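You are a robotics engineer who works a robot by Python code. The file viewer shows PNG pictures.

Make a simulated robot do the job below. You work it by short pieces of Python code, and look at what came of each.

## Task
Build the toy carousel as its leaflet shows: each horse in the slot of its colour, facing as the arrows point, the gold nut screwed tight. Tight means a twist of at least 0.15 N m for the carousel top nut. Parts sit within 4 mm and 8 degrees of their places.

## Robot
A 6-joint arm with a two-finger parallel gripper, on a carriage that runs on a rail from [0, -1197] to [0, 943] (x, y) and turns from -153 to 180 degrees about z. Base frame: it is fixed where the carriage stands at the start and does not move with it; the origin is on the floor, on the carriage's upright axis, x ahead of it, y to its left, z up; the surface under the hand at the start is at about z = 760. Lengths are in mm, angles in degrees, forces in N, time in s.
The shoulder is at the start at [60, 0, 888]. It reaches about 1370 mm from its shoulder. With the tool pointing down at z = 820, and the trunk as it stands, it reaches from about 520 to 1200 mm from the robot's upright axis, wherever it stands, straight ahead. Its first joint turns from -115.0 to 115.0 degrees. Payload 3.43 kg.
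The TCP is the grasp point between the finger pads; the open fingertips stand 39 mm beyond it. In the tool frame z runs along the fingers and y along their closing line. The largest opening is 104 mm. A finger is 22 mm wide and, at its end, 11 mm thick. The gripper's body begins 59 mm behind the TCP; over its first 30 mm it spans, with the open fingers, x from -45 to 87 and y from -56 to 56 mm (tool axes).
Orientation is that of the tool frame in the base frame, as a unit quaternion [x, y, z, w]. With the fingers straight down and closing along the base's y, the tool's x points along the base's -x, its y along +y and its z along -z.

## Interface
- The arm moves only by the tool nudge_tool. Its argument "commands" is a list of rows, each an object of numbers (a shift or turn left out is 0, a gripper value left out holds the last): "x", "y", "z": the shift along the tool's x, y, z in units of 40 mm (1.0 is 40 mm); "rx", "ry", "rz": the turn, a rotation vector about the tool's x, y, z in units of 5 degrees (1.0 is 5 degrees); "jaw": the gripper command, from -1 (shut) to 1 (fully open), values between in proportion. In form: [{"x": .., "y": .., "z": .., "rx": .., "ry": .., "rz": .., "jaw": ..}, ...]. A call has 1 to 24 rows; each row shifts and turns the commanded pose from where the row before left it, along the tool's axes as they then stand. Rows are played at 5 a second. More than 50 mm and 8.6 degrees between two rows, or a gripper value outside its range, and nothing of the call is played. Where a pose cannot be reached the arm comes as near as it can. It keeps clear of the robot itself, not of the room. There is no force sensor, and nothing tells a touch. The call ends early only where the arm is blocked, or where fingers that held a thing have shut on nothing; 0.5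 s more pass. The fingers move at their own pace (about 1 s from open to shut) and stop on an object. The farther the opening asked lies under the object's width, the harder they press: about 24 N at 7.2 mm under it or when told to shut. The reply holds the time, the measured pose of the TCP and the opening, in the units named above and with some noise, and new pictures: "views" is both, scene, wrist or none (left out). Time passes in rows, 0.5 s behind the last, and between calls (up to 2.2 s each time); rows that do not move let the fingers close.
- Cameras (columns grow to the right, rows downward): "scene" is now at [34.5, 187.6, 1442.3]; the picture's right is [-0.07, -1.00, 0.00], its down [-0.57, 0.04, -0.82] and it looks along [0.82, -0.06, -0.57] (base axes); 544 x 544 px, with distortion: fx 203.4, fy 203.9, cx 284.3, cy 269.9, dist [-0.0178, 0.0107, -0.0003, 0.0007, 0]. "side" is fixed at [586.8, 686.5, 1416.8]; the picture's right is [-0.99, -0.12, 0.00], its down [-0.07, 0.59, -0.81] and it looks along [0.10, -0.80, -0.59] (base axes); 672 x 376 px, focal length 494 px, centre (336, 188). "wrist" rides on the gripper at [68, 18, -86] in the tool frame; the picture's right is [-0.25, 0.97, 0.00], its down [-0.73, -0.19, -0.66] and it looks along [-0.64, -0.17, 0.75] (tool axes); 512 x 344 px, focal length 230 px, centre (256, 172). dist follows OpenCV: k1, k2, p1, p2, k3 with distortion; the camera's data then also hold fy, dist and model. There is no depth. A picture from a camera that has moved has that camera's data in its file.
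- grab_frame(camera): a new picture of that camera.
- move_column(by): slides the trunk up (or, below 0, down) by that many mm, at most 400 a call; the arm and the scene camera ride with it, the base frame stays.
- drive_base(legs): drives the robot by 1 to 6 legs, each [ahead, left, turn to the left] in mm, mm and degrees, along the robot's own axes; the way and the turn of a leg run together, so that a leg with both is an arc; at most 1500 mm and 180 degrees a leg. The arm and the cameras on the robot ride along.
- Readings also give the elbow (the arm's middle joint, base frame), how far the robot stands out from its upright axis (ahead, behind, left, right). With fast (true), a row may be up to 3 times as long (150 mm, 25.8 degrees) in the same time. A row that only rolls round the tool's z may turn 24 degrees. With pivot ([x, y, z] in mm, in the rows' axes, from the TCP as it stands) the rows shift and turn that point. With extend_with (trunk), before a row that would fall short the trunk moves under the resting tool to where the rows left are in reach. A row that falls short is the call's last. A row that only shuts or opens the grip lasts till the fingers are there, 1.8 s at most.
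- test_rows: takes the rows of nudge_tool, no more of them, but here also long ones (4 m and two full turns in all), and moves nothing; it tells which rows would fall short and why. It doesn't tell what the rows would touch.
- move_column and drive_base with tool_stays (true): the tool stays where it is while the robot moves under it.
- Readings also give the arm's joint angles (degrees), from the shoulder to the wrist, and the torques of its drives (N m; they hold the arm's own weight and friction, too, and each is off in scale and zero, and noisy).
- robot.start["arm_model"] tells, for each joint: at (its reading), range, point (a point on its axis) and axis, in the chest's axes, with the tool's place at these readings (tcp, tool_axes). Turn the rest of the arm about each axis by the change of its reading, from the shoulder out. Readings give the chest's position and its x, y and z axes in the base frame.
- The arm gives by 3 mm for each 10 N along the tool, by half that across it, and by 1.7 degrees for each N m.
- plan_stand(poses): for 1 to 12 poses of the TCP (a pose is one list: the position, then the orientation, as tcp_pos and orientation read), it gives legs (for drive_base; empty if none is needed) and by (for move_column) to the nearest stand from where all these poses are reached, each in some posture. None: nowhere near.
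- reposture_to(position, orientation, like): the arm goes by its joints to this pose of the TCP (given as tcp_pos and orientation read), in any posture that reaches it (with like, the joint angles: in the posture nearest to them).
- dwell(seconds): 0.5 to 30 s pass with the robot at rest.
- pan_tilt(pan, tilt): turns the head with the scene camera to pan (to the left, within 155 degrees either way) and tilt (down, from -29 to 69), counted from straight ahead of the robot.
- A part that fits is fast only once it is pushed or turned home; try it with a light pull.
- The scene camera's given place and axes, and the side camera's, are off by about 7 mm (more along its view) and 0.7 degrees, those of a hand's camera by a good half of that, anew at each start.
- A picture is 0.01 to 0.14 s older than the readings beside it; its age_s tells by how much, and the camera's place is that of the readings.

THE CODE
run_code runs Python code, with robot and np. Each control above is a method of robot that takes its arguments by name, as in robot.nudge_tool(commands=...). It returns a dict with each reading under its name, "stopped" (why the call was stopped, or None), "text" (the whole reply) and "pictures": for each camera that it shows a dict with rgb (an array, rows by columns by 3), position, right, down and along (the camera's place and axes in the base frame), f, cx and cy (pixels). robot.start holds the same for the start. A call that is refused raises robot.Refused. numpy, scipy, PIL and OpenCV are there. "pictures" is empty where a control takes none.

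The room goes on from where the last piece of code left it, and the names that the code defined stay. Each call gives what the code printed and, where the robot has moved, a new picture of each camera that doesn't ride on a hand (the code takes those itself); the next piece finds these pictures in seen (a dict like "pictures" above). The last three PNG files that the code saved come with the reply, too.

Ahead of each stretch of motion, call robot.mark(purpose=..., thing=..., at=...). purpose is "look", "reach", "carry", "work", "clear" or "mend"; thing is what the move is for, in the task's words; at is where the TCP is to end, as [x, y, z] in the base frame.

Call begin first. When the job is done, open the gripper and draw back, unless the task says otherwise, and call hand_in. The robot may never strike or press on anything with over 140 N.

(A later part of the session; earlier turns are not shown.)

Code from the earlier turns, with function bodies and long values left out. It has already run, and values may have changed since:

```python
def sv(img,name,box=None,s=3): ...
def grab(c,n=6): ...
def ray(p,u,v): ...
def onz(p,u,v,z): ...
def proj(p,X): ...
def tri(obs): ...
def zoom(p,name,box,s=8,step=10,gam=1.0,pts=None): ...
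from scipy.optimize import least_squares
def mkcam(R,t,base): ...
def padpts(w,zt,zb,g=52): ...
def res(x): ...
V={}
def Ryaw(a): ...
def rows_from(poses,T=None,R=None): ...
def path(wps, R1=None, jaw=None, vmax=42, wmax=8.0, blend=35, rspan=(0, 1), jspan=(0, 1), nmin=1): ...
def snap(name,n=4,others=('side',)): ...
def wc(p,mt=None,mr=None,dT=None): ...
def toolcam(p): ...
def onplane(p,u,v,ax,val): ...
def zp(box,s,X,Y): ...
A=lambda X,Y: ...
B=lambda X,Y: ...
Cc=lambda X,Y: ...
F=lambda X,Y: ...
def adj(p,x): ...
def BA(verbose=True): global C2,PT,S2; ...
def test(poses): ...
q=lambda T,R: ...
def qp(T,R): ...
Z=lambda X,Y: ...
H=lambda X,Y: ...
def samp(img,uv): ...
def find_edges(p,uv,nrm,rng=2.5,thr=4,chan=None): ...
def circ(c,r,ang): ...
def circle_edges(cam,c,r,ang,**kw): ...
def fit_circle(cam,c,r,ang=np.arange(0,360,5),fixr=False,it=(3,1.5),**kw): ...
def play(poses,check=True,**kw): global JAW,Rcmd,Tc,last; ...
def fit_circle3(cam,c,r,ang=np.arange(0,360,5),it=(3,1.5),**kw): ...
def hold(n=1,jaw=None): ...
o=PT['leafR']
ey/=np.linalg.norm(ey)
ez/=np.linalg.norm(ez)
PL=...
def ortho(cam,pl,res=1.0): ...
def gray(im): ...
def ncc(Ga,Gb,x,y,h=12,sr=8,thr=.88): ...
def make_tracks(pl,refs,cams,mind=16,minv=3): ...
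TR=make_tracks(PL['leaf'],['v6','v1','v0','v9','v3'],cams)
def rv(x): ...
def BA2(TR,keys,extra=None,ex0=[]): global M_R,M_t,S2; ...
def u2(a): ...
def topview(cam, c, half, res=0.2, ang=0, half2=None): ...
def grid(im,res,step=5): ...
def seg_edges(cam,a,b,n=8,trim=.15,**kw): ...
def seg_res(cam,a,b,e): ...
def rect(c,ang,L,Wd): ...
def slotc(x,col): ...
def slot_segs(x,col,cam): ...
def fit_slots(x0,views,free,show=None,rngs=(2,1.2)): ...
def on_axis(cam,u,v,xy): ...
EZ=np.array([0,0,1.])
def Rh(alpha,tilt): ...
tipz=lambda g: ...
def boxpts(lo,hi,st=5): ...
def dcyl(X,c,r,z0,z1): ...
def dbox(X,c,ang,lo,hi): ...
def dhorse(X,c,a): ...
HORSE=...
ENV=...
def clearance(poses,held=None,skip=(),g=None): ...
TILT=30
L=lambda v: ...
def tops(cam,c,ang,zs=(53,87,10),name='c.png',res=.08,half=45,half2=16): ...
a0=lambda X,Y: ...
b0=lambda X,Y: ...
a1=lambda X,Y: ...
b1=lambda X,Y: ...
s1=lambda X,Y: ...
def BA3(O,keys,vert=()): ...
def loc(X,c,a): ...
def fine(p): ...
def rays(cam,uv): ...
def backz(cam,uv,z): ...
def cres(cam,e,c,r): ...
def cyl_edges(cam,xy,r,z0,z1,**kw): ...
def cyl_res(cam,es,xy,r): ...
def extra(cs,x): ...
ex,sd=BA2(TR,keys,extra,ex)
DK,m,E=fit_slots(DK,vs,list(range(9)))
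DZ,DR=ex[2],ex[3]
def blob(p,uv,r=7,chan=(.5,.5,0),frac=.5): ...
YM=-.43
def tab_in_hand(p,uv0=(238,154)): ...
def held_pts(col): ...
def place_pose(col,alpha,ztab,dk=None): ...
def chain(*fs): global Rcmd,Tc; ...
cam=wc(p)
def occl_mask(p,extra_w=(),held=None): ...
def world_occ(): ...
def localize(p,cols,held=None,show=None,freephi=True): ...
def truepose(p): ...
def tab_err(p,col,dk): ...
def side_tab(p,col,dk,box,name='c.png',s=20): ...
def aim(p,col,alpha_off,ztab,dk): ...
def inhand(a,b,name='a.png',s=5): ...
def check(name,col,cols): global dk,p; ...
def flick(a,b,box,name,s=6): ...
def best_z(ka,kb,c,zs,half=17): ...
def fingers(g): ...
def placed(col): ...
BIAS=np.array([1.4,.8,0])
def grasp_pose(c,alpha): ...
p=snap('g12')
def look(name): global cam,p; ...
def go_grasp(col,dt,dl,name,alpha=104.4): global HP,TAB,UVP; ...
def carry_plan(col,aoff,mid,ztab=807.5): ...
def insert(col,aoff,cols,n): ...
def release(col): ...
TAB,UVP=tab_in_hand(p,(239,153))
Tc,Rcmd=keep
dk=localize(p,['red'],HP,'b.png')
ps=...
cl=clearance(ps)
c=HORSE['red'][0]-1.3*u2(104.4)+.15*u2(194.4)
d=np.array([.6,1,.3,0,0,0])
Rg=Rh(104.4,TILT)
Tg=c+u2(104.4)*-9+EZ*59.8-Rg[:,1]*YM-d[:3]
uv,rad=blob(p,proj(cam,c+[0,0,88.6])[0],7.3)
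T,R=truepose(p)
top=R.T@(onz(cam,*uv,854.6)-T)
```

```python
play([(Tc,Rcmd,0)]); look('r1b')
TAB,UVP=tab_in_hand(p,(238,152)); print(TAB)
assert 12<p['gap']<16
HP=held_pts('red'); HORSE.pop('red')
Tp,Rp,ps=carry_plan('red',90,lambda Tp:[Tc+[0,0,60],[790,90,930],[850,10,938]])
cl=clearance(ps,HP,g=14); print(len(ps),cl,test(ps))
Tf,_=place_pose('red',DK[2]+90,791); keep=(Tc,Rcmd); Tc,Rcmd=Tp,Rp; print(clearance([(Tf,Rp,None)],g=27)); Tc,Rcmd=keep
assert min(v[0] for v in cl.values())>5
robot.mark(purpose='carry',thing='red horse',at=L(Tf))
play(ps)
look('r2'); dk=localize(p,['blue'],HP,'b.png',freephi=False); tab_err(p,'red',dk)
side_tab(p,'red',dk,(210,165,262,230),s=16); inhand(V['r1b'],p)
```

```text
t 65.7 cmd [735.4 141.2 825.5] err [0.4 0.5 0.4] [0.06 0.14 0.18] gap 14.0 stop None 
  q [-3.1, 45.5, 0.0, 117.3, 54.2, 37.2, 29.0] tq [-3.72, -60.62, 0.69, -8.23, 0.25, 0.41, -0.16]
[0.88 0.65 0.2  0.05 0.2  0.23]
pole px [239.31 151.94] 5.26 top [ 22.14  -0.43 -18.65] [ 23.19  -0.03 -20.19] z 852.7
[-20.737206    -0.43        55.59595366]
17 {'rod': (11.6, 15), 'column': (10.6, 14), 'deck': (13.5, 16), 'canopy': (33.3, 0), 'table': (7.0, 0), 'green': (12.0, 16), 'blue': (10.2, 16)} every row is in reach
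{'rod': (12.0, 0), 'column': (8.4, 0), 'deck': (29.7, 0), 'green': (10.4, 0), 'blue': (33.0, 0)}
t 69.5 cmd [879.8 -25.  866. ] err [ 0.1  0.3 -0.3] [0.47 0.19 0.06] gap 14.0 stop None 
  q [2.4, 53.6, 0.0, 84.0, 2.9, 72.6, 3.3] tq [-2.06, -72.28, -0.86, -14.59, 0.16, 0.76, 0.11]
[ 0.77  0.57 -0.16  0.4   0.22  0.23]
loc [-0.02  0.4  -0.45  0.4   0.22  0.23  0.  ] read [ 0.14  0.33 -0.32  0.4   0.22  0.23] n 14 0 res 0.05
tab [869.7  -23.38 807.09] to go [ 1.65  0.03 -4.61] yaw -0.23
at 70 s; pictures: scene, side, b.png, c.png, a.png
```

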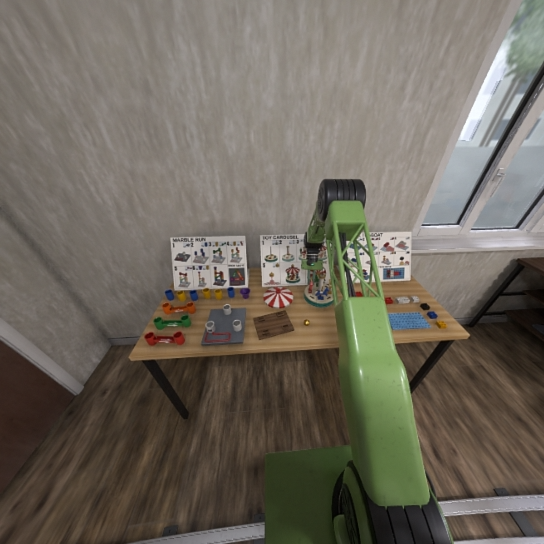

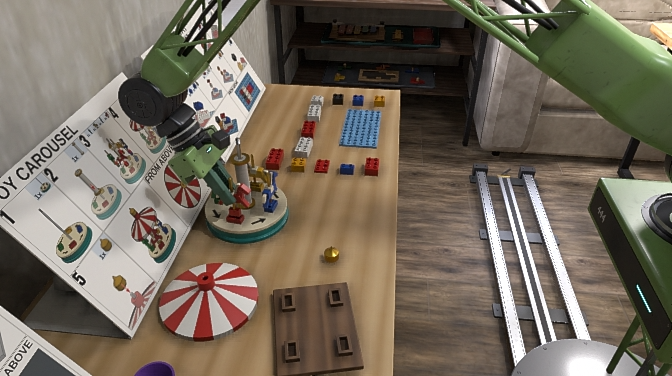

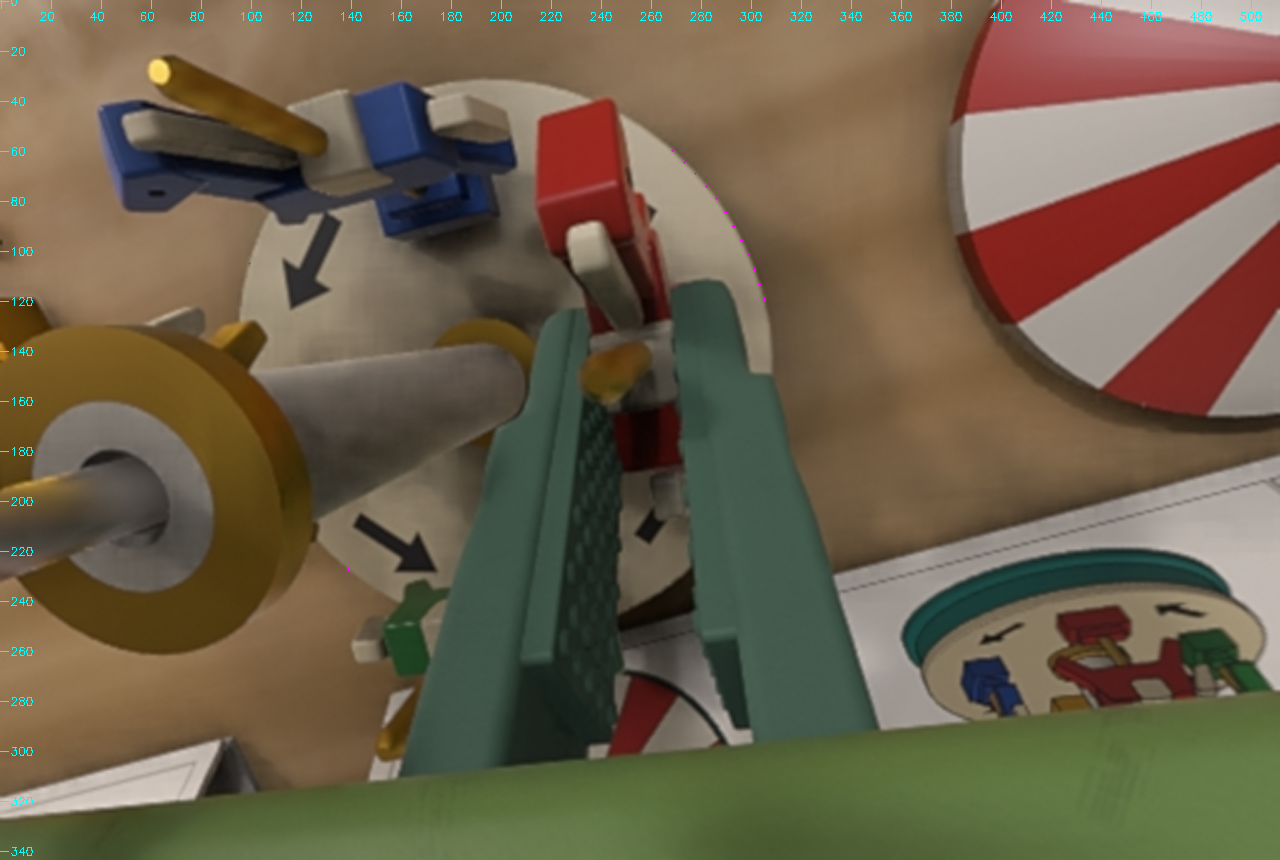

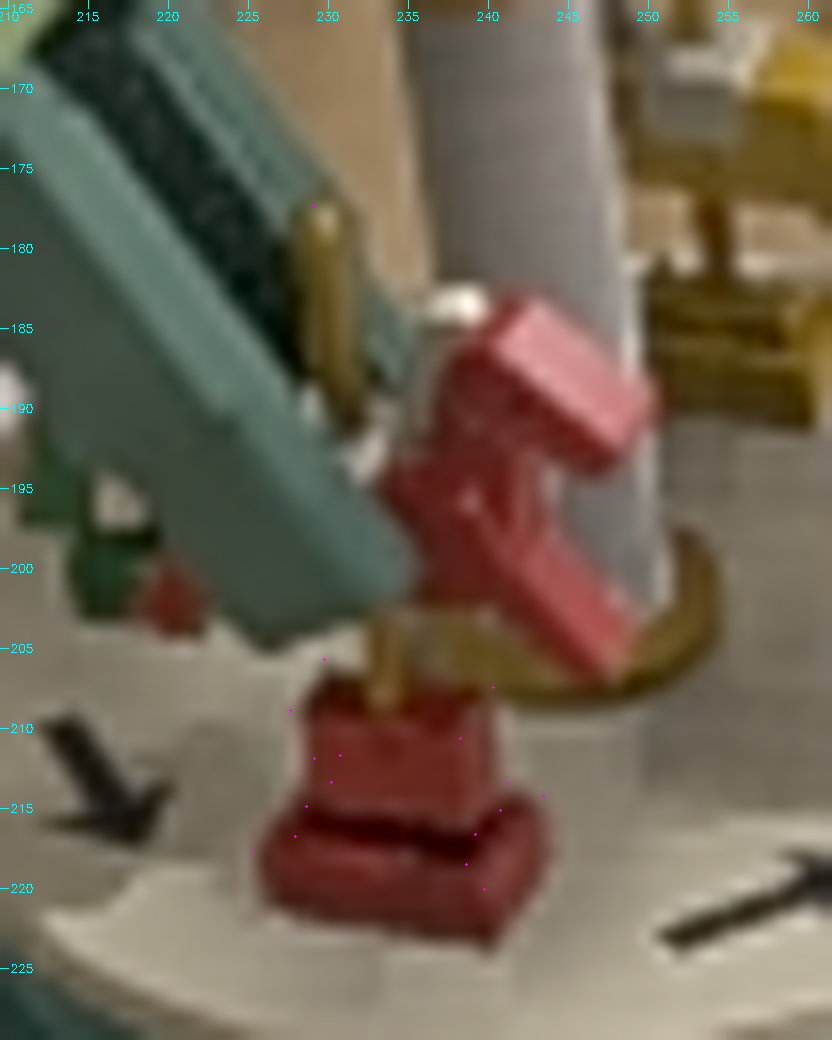

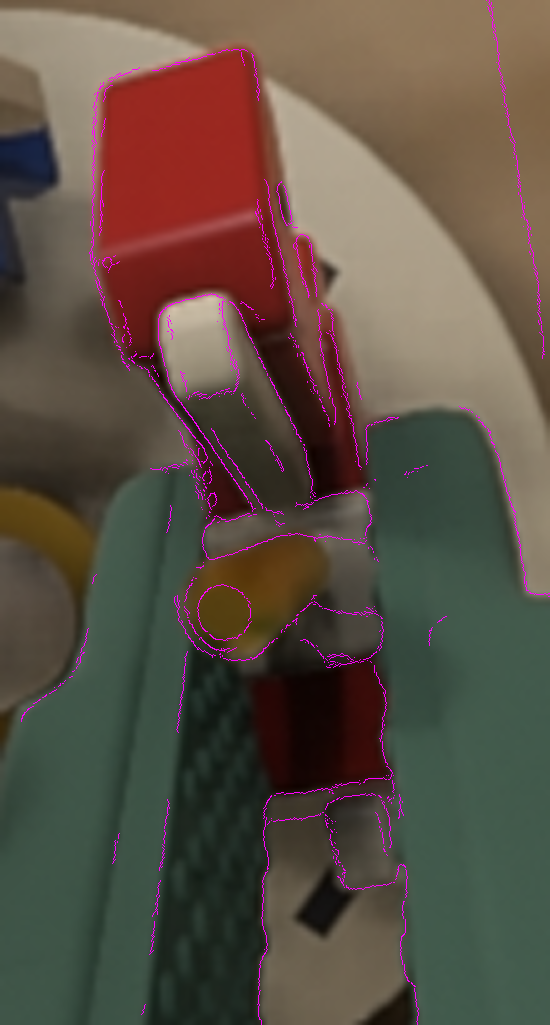

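```python
f_=fit_circle(wc(p),np.r_[DK[:2],DZ],DR,ang=np.r_[85:135:2,150:166:2,225:250:2,300:320:2],it=(2,1.2)); print(f_[0]-np.r_[DK[:2],DZ],f_[1],f_[3])
assert np.linalg.norm(f_[0][:2]-DK[:2])<.6
TAB[1]=-.6
insert('red',90,[],'r')
side_tab(p,'red',dk,(210,165,262,230),s=14); inhand(V['r2'],p)
zoom(V['r0'],'b.png',(330,20,512,245),s=5)
```

```text
[-0.14317623 -0.03400781  0.        ] 82.93851299781332 0.04891157990972772
t 70.6 cmd [881.2 -24.5 855. ] err [-0.1  0.5 -0.4] [0.29 0.09 0.44] gap 14.0 stop None 
  q [2.3, 54.2, 0.0, 84.1, 2.5, 71.5, 3.8] tq [-1.44, -73.12, 1.2, -14.83, 0.28, 0.57, 0.03]
loc [ 0.12  0.8  -0.58  0.18  0.09  0.44  0.  ] read [-0.1   0.46 -0.37  0.18  0.09  0.44] n 14 0 res 0.05
tab [871.62 -23.21 795.85] to go [-0.28 -0.14  6.64] yaw -0.21
t 71.6 cmd [881.2 -24.5 845. ] err [0.7 0.5 5.2] [0.13 0.57 0.14] gap 14.0 stop None 
  q [2.3, 54.7, 0.0, 83.7, 2.7, 71.8, 4.1] tq [-2.95, -60.33, 0.93, -13.27, 0.1, -2.05, 0.21]
loc [0.49 0.61 4.98 0.2  0.43 0.02 0.  ] read [0.7  0.46 5.23 0.2  0.44 0.02] n 17 0 res 0.11
tab [871.65 -23.31 791.47] to go [-0.3  -0.03 11.02] yaw 0.21
at 72 s; pictures: scene, side, c.png, a.png, b.png
```

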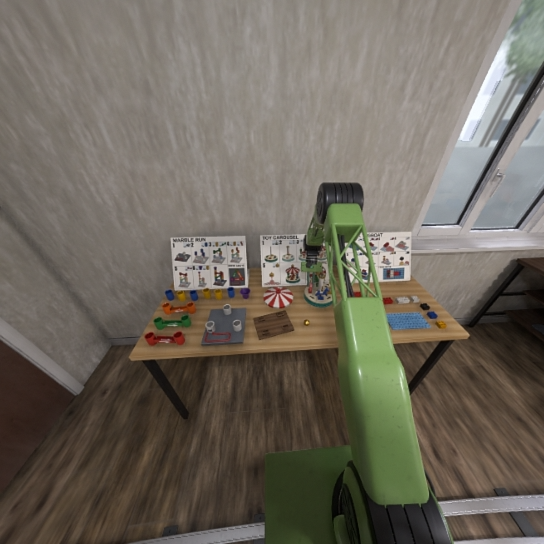

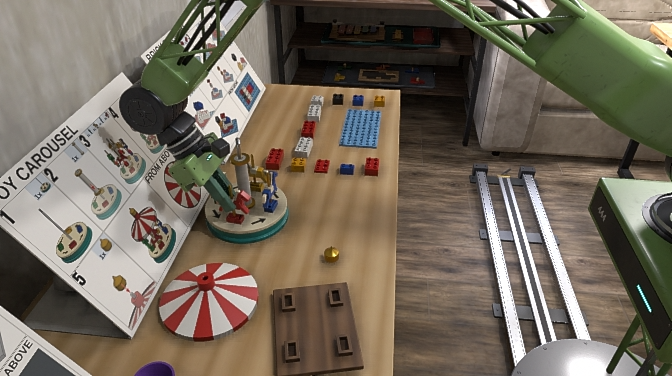

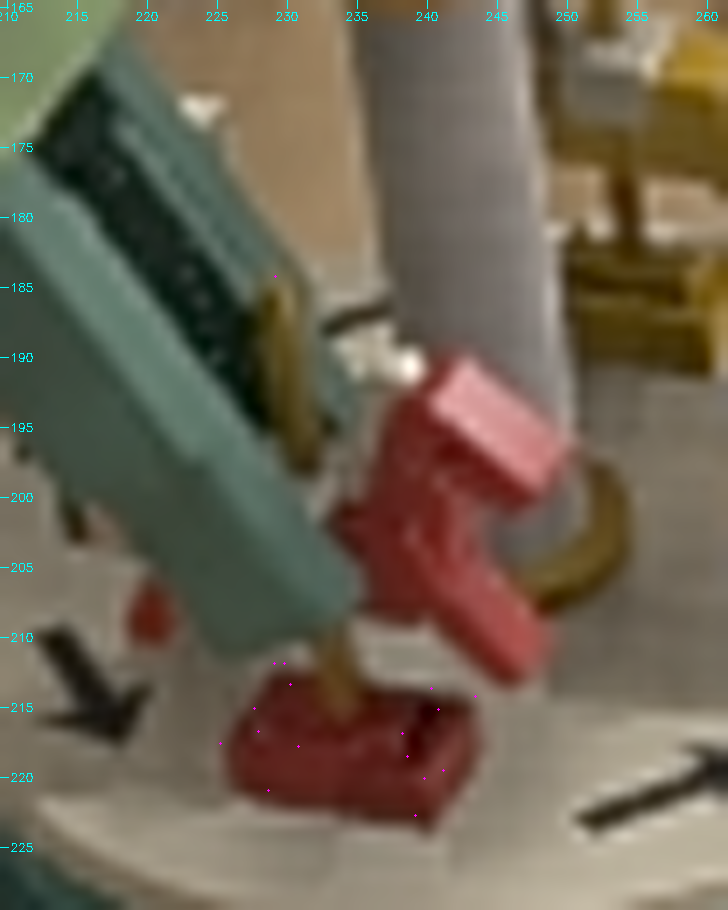

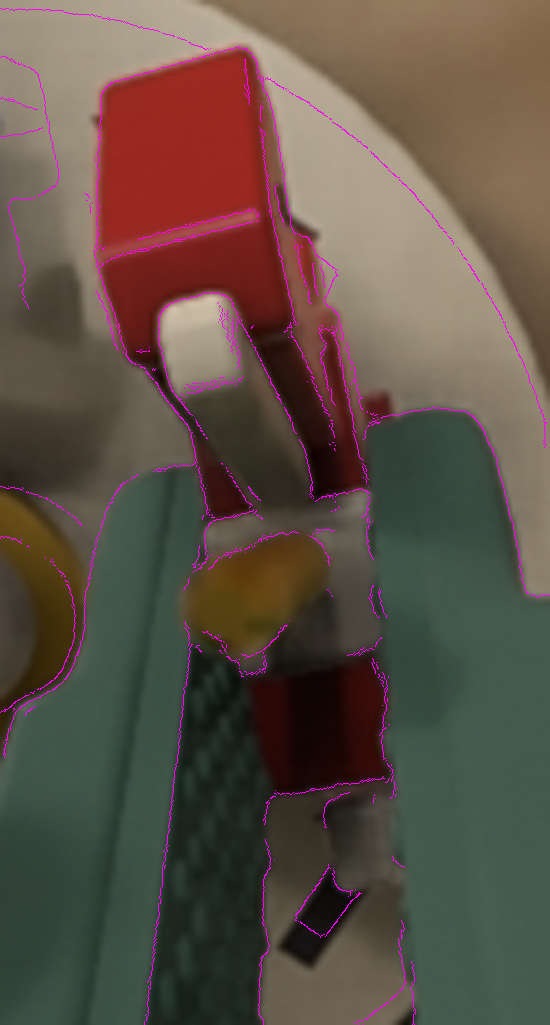

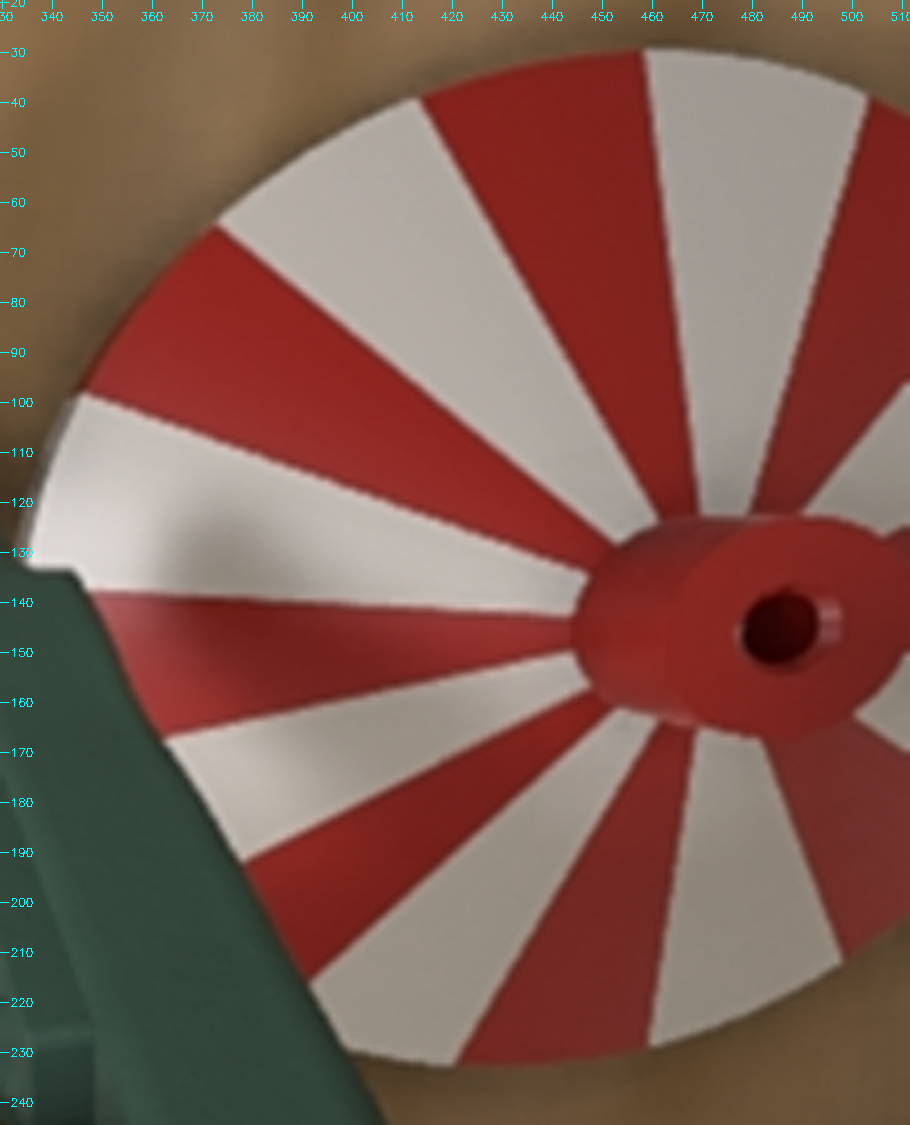

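```python
r0=lambda X,Y: zp((330,20),5,X,Y); sd_=lambda X,Y: zp((150,250),9,X,Y); wr=wc(V['r0'])
Hh,e=tri([(wr,*r0(786,626)),(S2,*sd_(497,251)),(wc(V['v1']),435.2,116.3),(wc(V['v3']),*F(1221,469))]); print('hole',Hh,e)
for a,b in [(r0(82,393),sd_(963,335)),(r0(216,223),sd_(957,463)),(r0(420,96),sd_(879,596)),(r0(644,47),sd_(746,706)),(r0(869,94),sd_(568,773)),(r0(455,1066),sd_(656,117))]:
    X,e=tri([(wr,*a),(S2,*b)]); print(X.round(1),np.linalg.norm(X[:2]-Hh[:2]).round(1),np.degrees(np.arctan2(*(X-Hh)[1::-1])).round(1),e)
print('hub radius',[np.linalg.norm((onz(wr,*r0(*q_),Hh[2])-Hh)[:2]).round(1) for q_ in[(800,516),(770,740),(665,645)]])
for z in(795,798,801): print(z,np.linalg.norm((onz(wr,*r0(572,632),z)-Hh)[:2]))
im=ortho(wc(V['v1']),(PT['leafR']+ey*160+ez*140,-ey,-ez,150,140),.25)[0]
im2=ortho(wc(V['v9']),(PT['leafR']+ey*310+ez*140,-ey,-ez,150,140),.25)[0]
sv(np.hstack([im2,im]),'a.png',s=1)
```

```text
hole [869.95620714 152.33116679 815.8478265 ] [array([1.8, 0.4]), array([0.1, 0.2]), array([-0.3, -0.1]), array([ 0.3, -0.2])]
[776.6 176.6 832.4] 96.5 165.4 [array([-2.5,  0.2]), array([-0.8, -0.2])]
[782.1 196.  824.9] 98.1 153.6 [array([-19.3,   0.8]), array([-6.2, -2. ])]
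[798.6 213.  814.8] 93.7 139.7 [array([-33.4,   0.2]), array([-10. ,  -4.9])]
[823.4 223.6 802.3] 85.1 123.1 [array([-42.7,  -1.6]), array([-11.9,  -7.8])]
[857.1 225.  787.2] 73.8 100.0 [array([-47. ,  -4.9]), array([-12. , -10.3])]
[871.7  69.4 767.1] 82.9 -88.8 [array([0.8, 0.4]), array([0.3, 0.2])]
hub radius [np.float64(13.7), np.float64(14.0), np.float64(14.5)]
795 12.10871239592682
798 13.963534378905344
801 15.841086606054011
at 72 s; pictures: a.png
```

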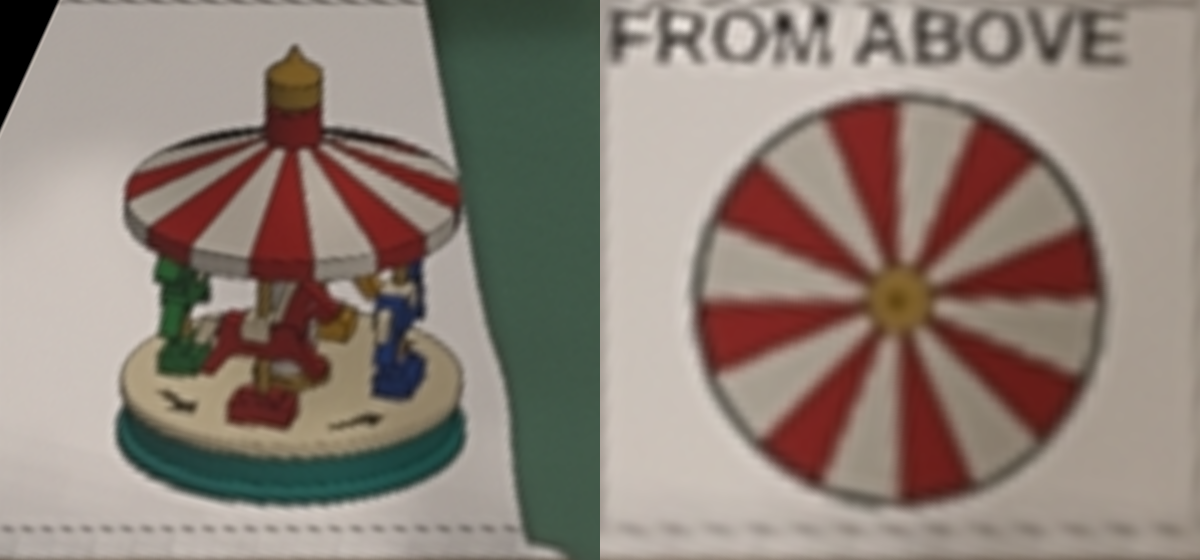

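```python
release('red')
CAN=np.array([870,152.3,816.])
def dcan(X,c=CAN):
    r=np.linalg.norm(X[:,:2]-c[:2],axis=1); z=X[:,2]-c[2]
    return np.minimum(dcyl(X,c,14,c[2]-30,c[2]),np.maximum(np.maximum((z+18+.45*(r-14))*.91,r-83),-56-z))
ENV['canopy']=dcan
Tg=CAN+[0,0,9.5]-BIAS
ps=path([Tc+[0,0,50],Tc+[0,25,80],Tg+[0,-35,100],Tg+[0,0,45]],R1=Ryaw(0),jaw=48,rspan=(.3,.9),jspan=(.45,1),blend=40)
cl=clearance(ps); print(len(ps),cl)
assert min(v[0] for v in cl.values())>3
robot.mark(purpose='reach',thing='carousel canopy',at=L(Tg))
play(ps); look('c0')
o=[fit_circle(cam,CAN,14,ang=np.r_[-90:90:5],it=(4,2)),fit_circle(cam,CAN-[0,0,49],83,ang=np.r_[50:120:2,240:300:2],it=(3,1.5)),fit_circle(cam,CAN-[0,0,18],14,ang=np.r_[110:230:4],it=(3,1.5))]
for c,r_,e,m in o: print(c.round(2),round(r_,2),len(e),round(m,2))
zoom(p,'b.png',(0,0,512,344),s=2.5,step=20,pts=np.vstack([x[2] for x in o]))
zoom(p['side'],'c.png',(190,120,300,250),s=8)
```

```text
t 72.3 cmd [881.2 -24.5 849.3] err [-0.7  1.2  1.5] [ 0.28 -0.03 -0.03] gap 26.9 stop None 
  q [2.3, 54.5, 0.0, 84.2, 2.7, 71.0, 4.0] tq [-0.58, -72.04, 1.13, -14.42, -0.05, 1.07, 0.22]
8 {'rod': (12.2, 1), 'column': (7.1, 1), 'deck': (33.5, 0), 'canopy': (27.6, 7), 'green': (12.8, 0), 'blue': (34.0, 0), 'red': (2.7, 2)}
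Traceback (most recent call last):
  File "code62", line 11, in <module>
    assert min(v[0] for v in cl.values())>3
           ^^^^^^^^^^^^^^^^^^^^^^^^^^^^^^^^
AssertionError
at 72 s; pictures: scene, side
```

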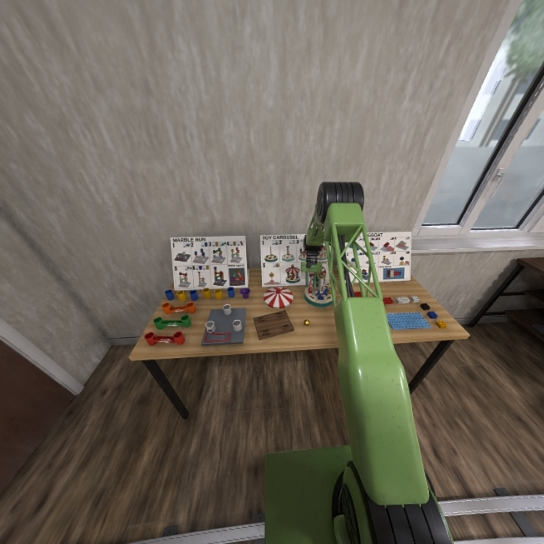

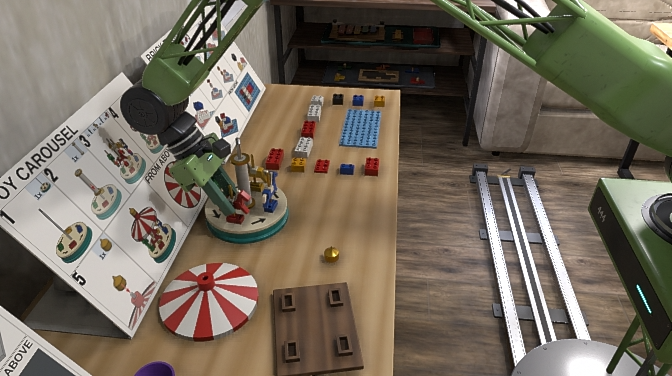

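```python
ps=path([Tc+[0,0,68],Tc+[0,25,95],Tg+[0,-35,105],Tg+[0,0,45]],R1=Ryaw(0),jaw=48,rspan=(.32,.9),jspan=(.45,1),blend=40,vmax=38)
cl=clearance(ps); print(len(ps),cl)
assert min(v[0] for v in cl.values())>3
robot.mark(purpose='reach',thing='carousel canopy',at=L(Tg))
play(ps); look('c0')
o=[fit_circle(cam,CAN,14,ang=np.r_[-90:90:5],it=(4,2)),fit_circle(cam,CAN-[0,0,49],83,ang=np.r_[50:120:2,240:300:2],it=(3,1.5)),fit_circle(cam,CAN-[0,0,18],14,ang=np.r_[110:230:4],it=(3,1.5))]
for c,r_,e,m in o: print(c.round(2),round(r_,2),len(e),round(m,2))
zoom(p,'b.png',(0,0,512,344),s=2.5,step=20,pts=np.vstack([x[2] for x in o]))
zoom(p['side'],'c.png',(190,120,300,250),s=8)
```

```text
10 {'rod': (12.6, 1), 'column': (4.8, 1), 'deck': (32.7, 0), 'canopy': (27.6, 9), 'green': (12.4, 0), 'blue': (34.0, 0), 'red': (5.3, 0)}
t 74.8 cmd [868.6 151.5 870.5] err [-0.9  1.8  0.3] [-0.11  0.11  0.23] gap 48.2 stop None 
  q [-10.7, 45.4, 0.0, 100.0, -0.1, 34.8, 10.5] tq [-1.83, -64.39, 2.54, -14.28, 0.01, 0.08, -0.03]
[ 0.25  1.3   0.15 -0.2   0.22  0.32]
[871.49 153.45 816.  ] 13.72 36 0.1
[871.98 153.24 767.  ] 82.55 61 0.15
[871.77 153.37 798.  ] 13.95 30 0.08
at 75 s; pictures: scene, side, b.png, c.png
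```

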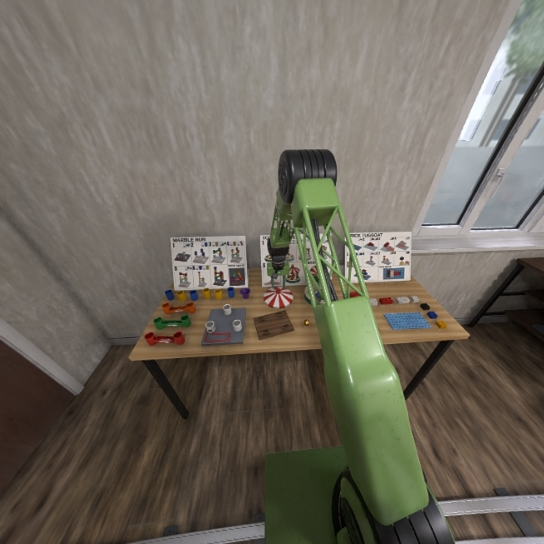

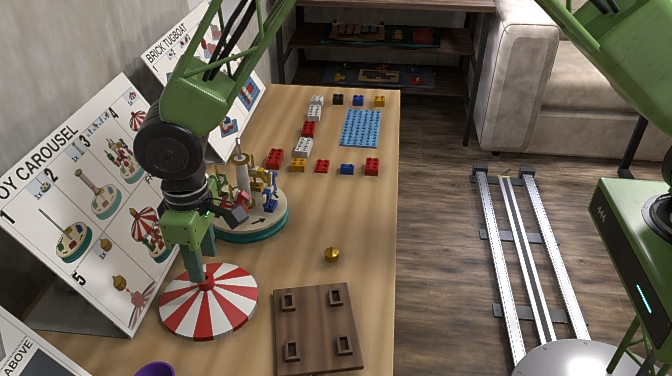

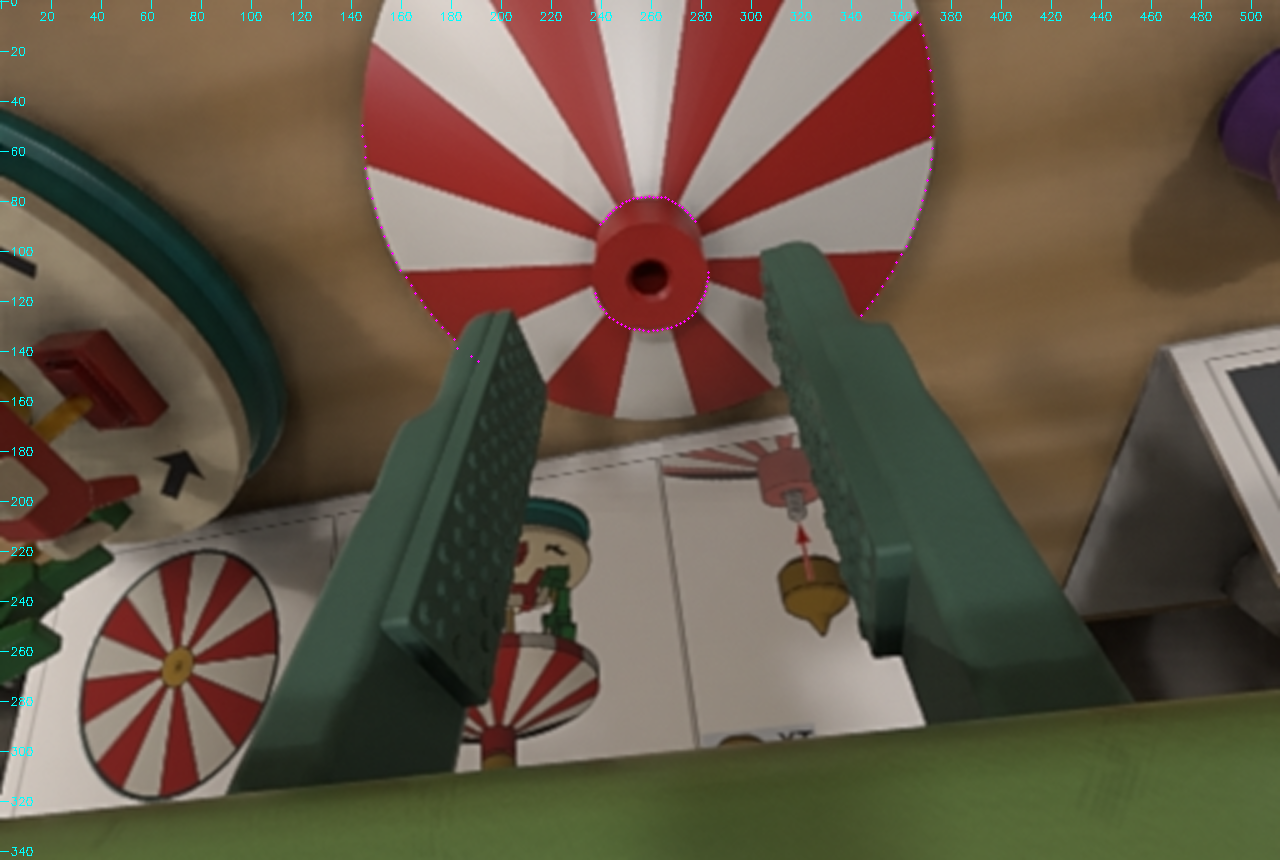

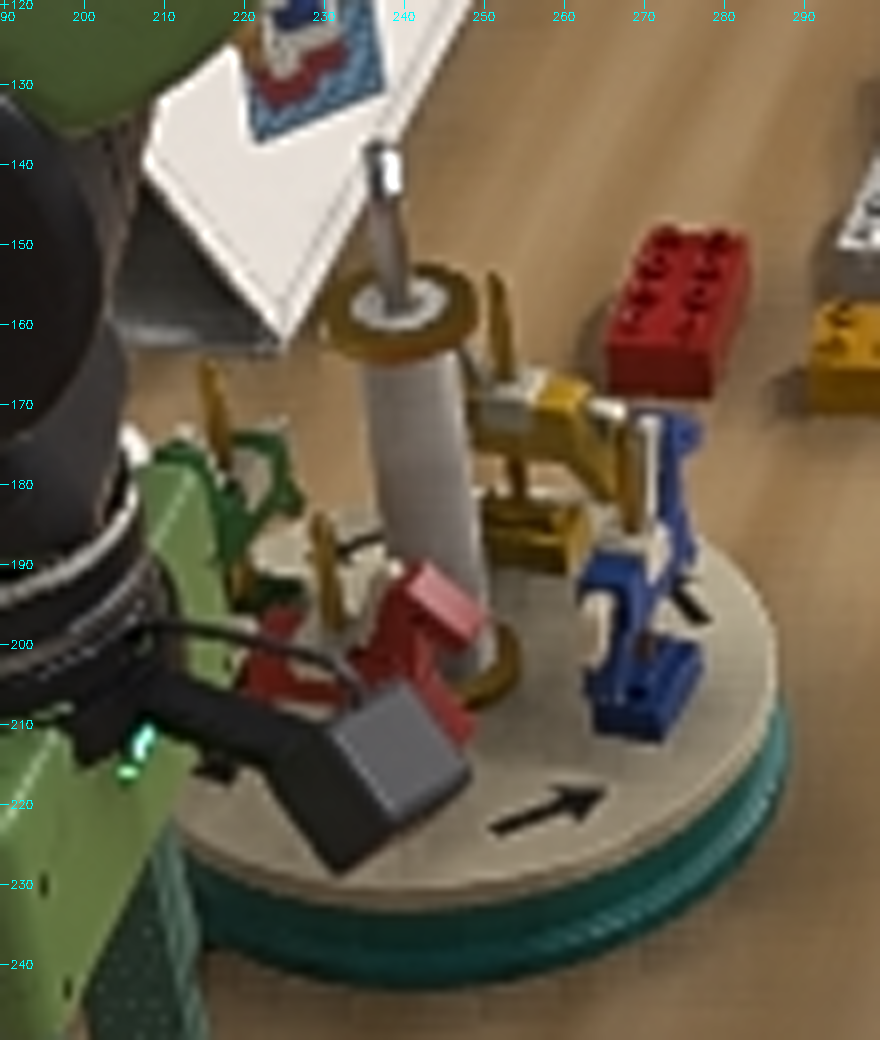

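```python
CAN[:]=[871.7,153.4,816]
Tg=CAN+[0,.43,9.5]-[.7,1.3,0]
robot.mark(purpose='reach',thing='carousel canopy',at=L(Tg))
ps=path([Tg+[0,0,25],Tg],jaw=42,vmax=18); print(clearance(ps))
play(ps+[(Tg,Rcmd,38),(Tg,Rcmd,0),(Tg,Rcmd,0)]); look('c1')
def can_fit(p,c):
    cam=wc(p)
    o=[fit_circle(cam,c,13.75,ang=np.r_[-55:56:5],it=(3,1.5),fixr=True),fit_circle(cam,c-[0,0,49],82.55,ang=np.r_[60:110:2,225:275:2],it=(3,1.5)),fit_circle(cam,c-[0,0,18],13.95,ang=np.r_[120:220:4],it=(3,1.5),fixr=True)]
    T,R=truepose(p)
    for c,r_,e,m in o: print(c.round(2),(R.T@(c-T)).round(2),round(r_,2),len(e),round(m,2))
    return o
o=can_fit(p,CAN)
zoom(p,'b.png',(0,0,512,344),s=2.5,step=20,pts=np.vstack([x[2] for x in o]))
def stripe_phase(p,c):
    A_=np.arange(95,230,.25); a=samp(p['rgb'].astype(float),proj(wc(p),circ(c-[0,0,18+.45*16],30,A_))); w=(a[:,0]-a[:,1])/(a[:,0]+a[:,1])
    return (np.degrees(np.angle((w*np.exp(8j*np.radians(A_))).sum()))/8-11.25)%45
print(stripe_phase(p,CAN))
```

```text
{'canopy': (2.6, 4), 'table': (38.1, 4)}
t 77.2 cmd [871.  152.5 825.5] err [-0.3  0.7 -0.2] [-0.11 -0.23  0.23] gap 28.0 stop None 
  q [-10.8, 48.4, 0.0, 100.4, -0.3, 31.0, 10.7] tq [-1.58, -64.58, -0.39, -13.9, 0.1, 0.22, -0.16]
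[ 0.55  0.73 -0.1  -0.21 -0.21  0.23]
[871.17 153.09 816.  ] [ 0.42 -0.14  9.4 ] 13.75 23 0.06
[872.52 152.72 767.  ] [-0.76 -0.34 58.4 ] 82.77 49 0.1
[871.71 152.94 798.  ] [-0.06 -0.23 27.4 ] 13.95 25 0.08
0.4718044137754216
at 77 s; pictures: scene, side, b.png
```

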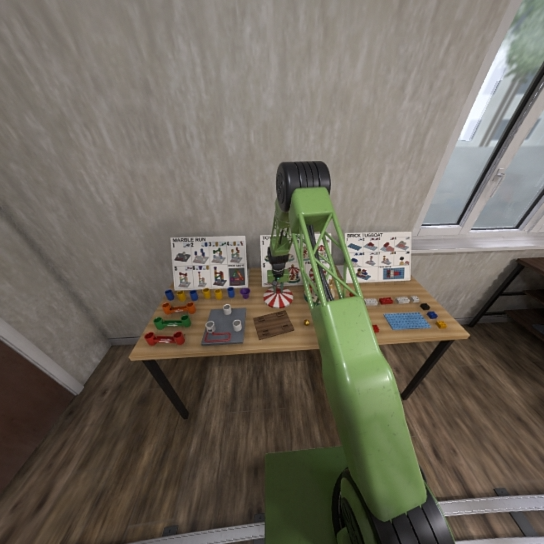

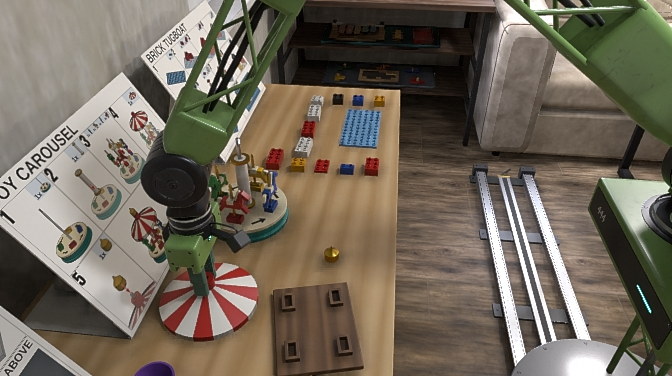

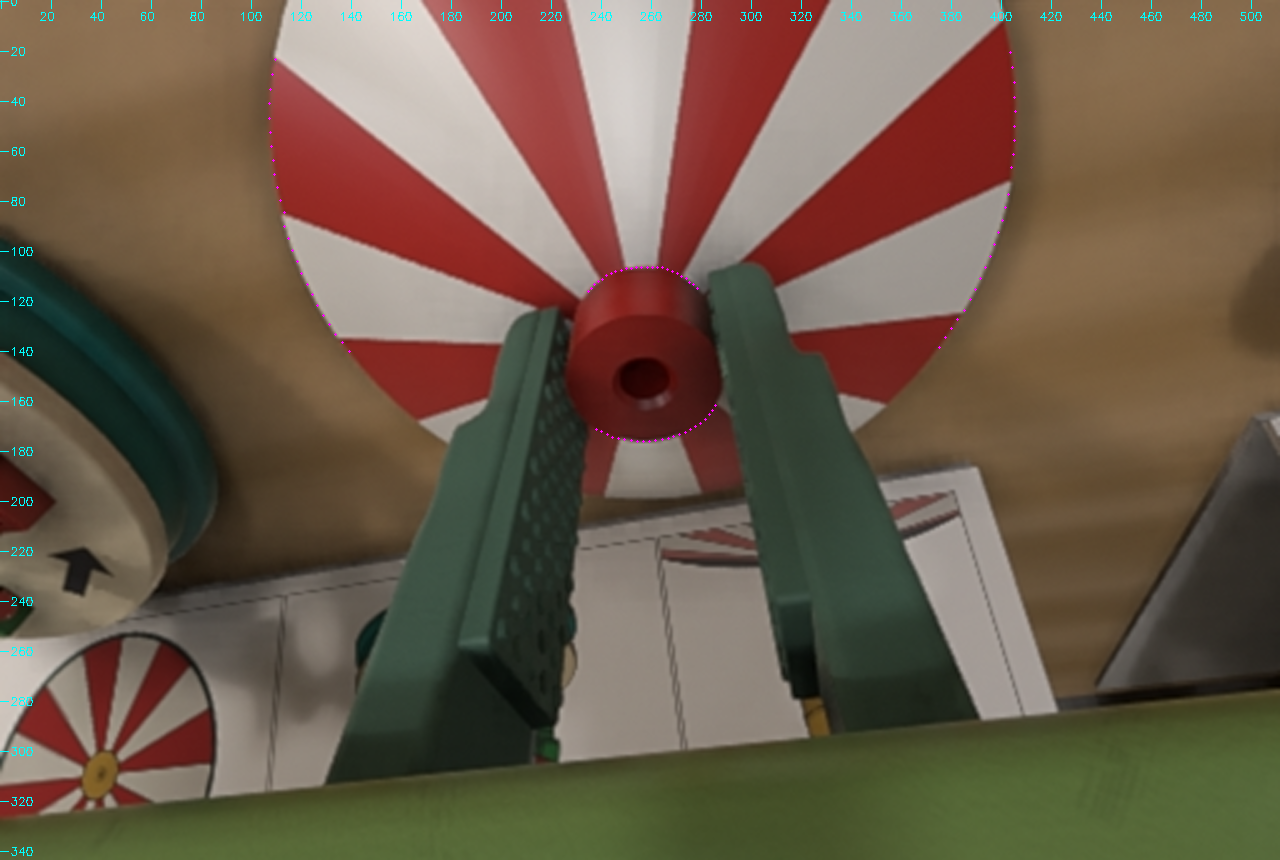

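```python
ROD=np.array([ex[0],ex[1],ex[4]]); HUB=np.array([-.45,-.38,45.])
ENV.pop('canopy')
A_=np.arange(0,360,4)
CP=np.vstack([circ([0,0,28+.45*(r_-14)+3],r_,A_) for r_ in range(20,84,5)]+[circ([0,0,66],83,A_),circ([0,0,47],14,A_),circ([0,0,47],6,A_)])
Rp=Ryaw(-8.2); Tp=np.r_[(ROD-Rp@HUB-[.7,.7,0])[:2],1002]
ps=chain(lambda:[(Tc+[0,0,6],Rcmd,None)],lambda:path([Tc+[0,0,90],[866,45,1032],Tp+[0,0,30],Tp+[0,0,8]],R1=Rp,blend=45,rspan=(.15,.8),vmax=38),lambda:[(Tp,Rp,None)])
cl=clearance(ps,CP,g=28,skip=('table',)); print(len(ps),cl)
assert min(v[0] for v in cl.values())>5
robot.mark(purpose='carry',thing='carousel canopy',at=[float(Tp[0]),float(Tp[1]),946])
play(ps); look('c2')
o=can_fit(p,Tc+p['d'][:3]+[0,0,-9.4])
def leaf_localize(p,refs=('v6','v1','v9','v0'),show=None):
    pl=PL['leaf']; cam=wc(p); G=gray(ortho(cam,pl)[0]); Gr={k:gray(ortho(wc(V[k]),pl)[0]) for k in refs}; Xs=[];us=[]; n=np.cross(pl[1],pl[2])
    for t in TR:
        for k in refs:
            if k not in t['ob']: continue
            c=wc(V[k])['position']; d=t['X']-c; Y=c+d*((pl[0]-c)@n)/(d@n)-pl[0]; xy=np.array([Y@pl[1],Y@pl[2]]); ij=xy.round().astype(int)
            m=ncc(Gr[k],G,*ij)
            if m is not None:
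                m=m+xy-ij; Xs.append(t['X']); us.append(proj(cam,pl[0]+m[0]*pl[1]+m[1]*pl[2])[0]); break
    Xs=np.array(Xs);us=np.array(us); pri=np.r_[p['Tm']-p['T'],fine(p)]
    s=least_squares(lambda x:np.r_[((proj(wc(p,dT=x),Xs)-us)/.2).ravel(),(x-pri)/[2,2,1,.08,.08,.08]],p['d'],loss='soft_l1')
    p['d']=s.x; print('leaflet loc',s.x.round(2),'read',pri.round(2),len(Xs),round(np.median(np.abs(s.fun))*.2,3))
    if show: zoom(p,show,(0,0,512,344),s=2.5,step=20,pts=us)
leaf_localize(p,show='b.png'); T,R=truepose(p); print('to go',ROD-(T+R@HUB))
zoom(p['side'],'c.png',(180,70,300,250),s=6,pts=proj(S2,[ROD]))
```

```text
14 {'rod': (7.1, 13), 'leaflet': (9.7, 0)}
t 80.5 cmd [ 863.1  -77.  1002. ] err [0.1 2.  1.4] [0.  0.  0.4] gap 28.0 stop None 
  q [5.3, 36.8, 0.0, 98.4, -0.1, 44.8, 2.5] tq [-1.68, -58.21, 0.6, -12.43, 0.03, 0.05, -0.06]
[ 0.73  1.41  0.7  -0.17 -0.01  0.5 ]
[863.41 -75.7  993.3 ] [ 0.45 -0.13  9.4 ] 13.75 23 0.06
[864.32 -76.13 944.3 ] [-0.48 -0.29 58.4 ] 82.77 49 0.12
[863.95 -75.87 975.3 ] [-0.09 -0.17 27.4 ] 13.95 24 0.06
leaflet loc [-0.03  1.3   0.76 -0.11  0.01  0.43] read [ 0.06  2.01  1.4  -0.17 -0.01  0.5 ] 73 0.044
to go [ 0.73877774 -0.51779834 -9.45027668]
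at 80 s; pictures: scene, side, b.png, c.png
```

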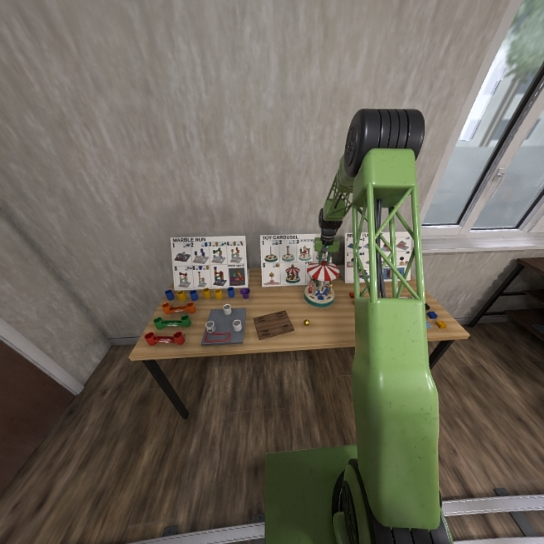

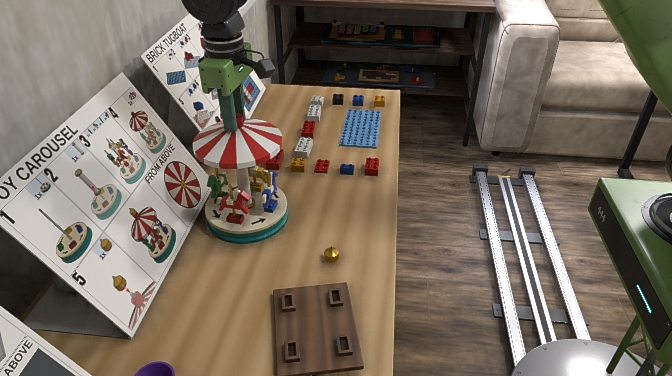

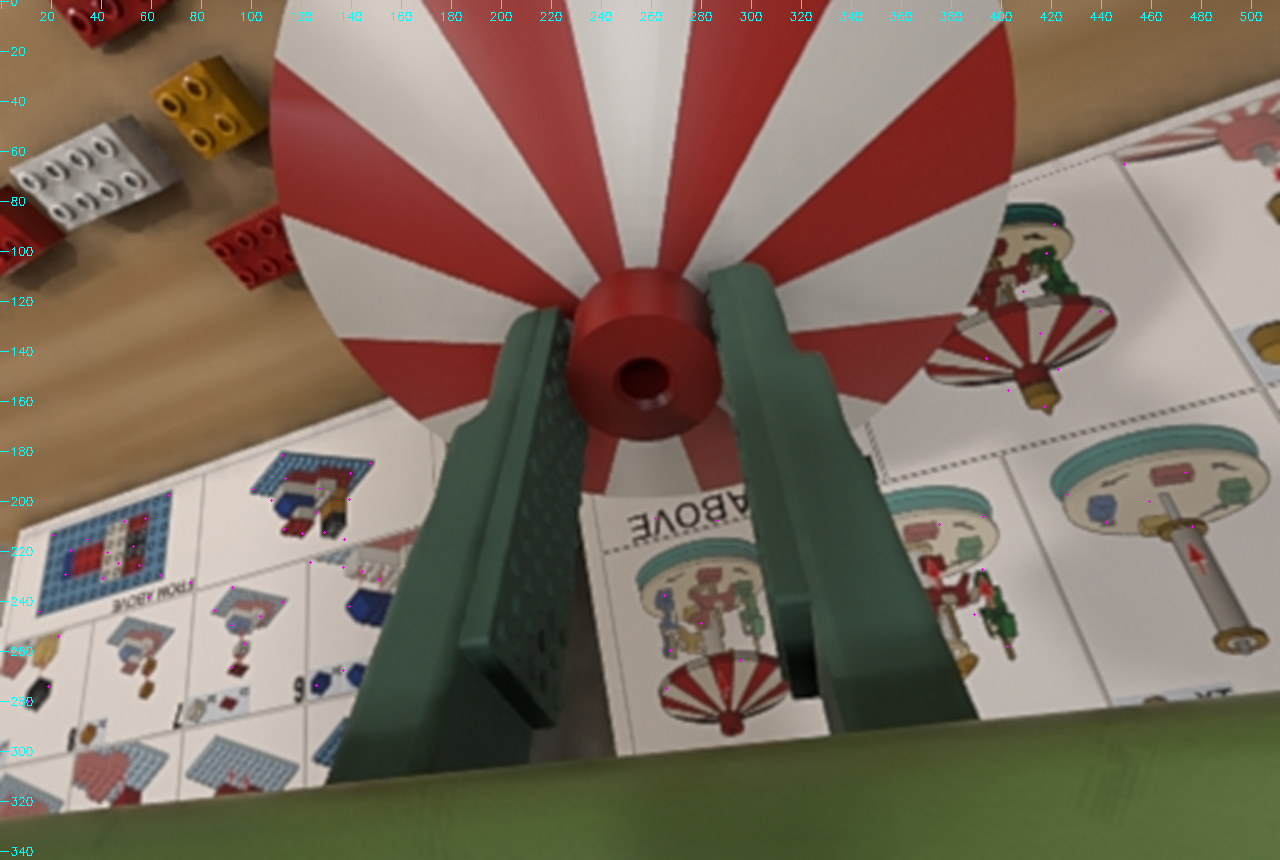

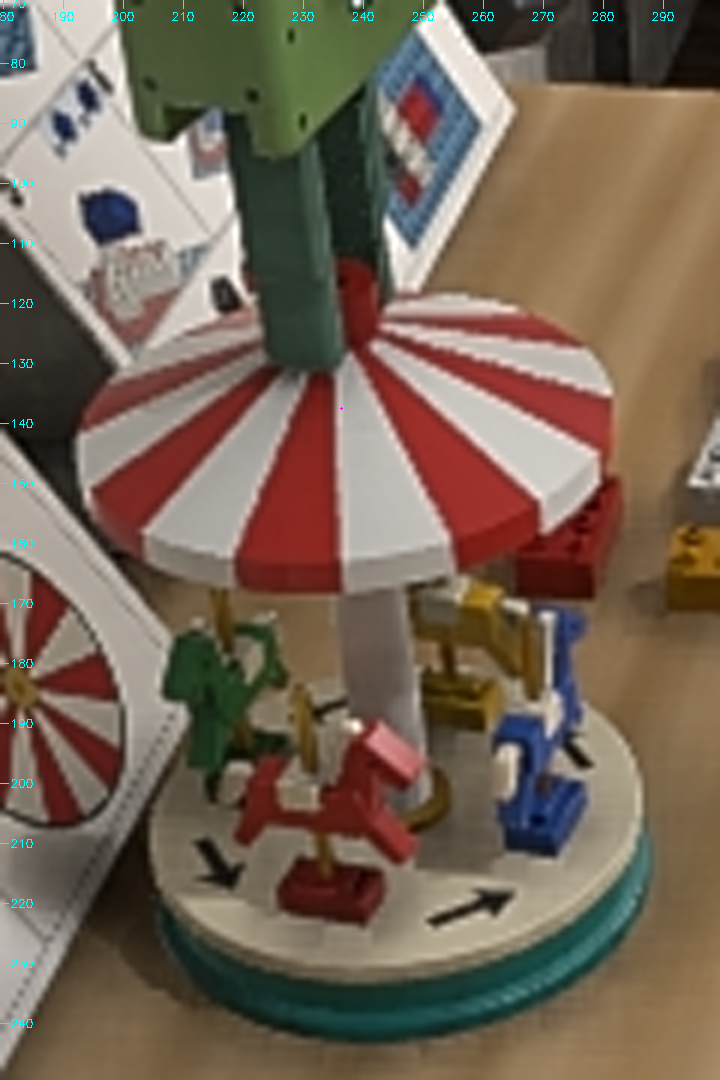

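```python
def deck_side(p): 
    f_=fit_circle(dict(S2,rgb=p['side']['rgb']),np.r_[DK[:2],786],DR,ang=np.r_[30:170:3],it=(2,1),fixr=True); return f_[0].round(2),round(f_[3],2)
print(deck_side(V['v9']),deck_side(p)); assert np.linalg.norm(deck_side(V['v9'])[0]-deck_side(p)[0])<.6
T1=Tc+[.8,-.7,0]
play([(np.r_[T1[:2],z],Rcmd,None) for z in(998,994,990,986,982)])
d0=p['d']; look('c3'); p['d'][:2]=d0[:2]; leaf_localize(p); T,R=truepose(p); print('to go',ROD-(T+R@HUB))
o=can_fit(p,T+[0,0,-9.4]); print(deck_side(p))
zoom(p,'b.png',(0,0,512,344),s=2,step=20)
```

```text
(array([863.52, -75.01, 786.  ]), np.float64(0.19)) (array([863.53, -75.06, 786.  ]), np.float64(0.21))
t 82.0 cmd [863.9 -77.7 982. ] err [0.5 1.3 1.6] [0.  0.  0.4] gap 28.0 stop None 
  q [5.4, 38.0, 0.0, 99.1, -0.1, 43.0, 2.4] tq [-1.21, -58.88, -0.52, -15.07, 0.1, 0.31, -0.13]
[ 0.93  1.06  0.8  -0.19  0.05  0.43]
leaflet loc [ 0.12  0.51  0.53 -0.09  0.04  0.43] read [ 0.46  1.31  1.6  -0.19  0.05  0.43] 74 0.05
to go [-0.19819     0.96304348 10.77559963]
[863.57 -77.26 973.13] [ 0.48 -0.1   9.4 ] 13.75 23 0.06
[864.39 -77.62 924.13] [-0.4  -0.26 58.4 ] 82.74 49 0.1
[864.13 -77.43 955.13] [-0.1  -0.17 27.4 ] 13.95 24 0.05
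(array([863.53, -75.02, 786.  ]), np.float64(0.2))
at 82 s; pictures: scene, side, b.png
```

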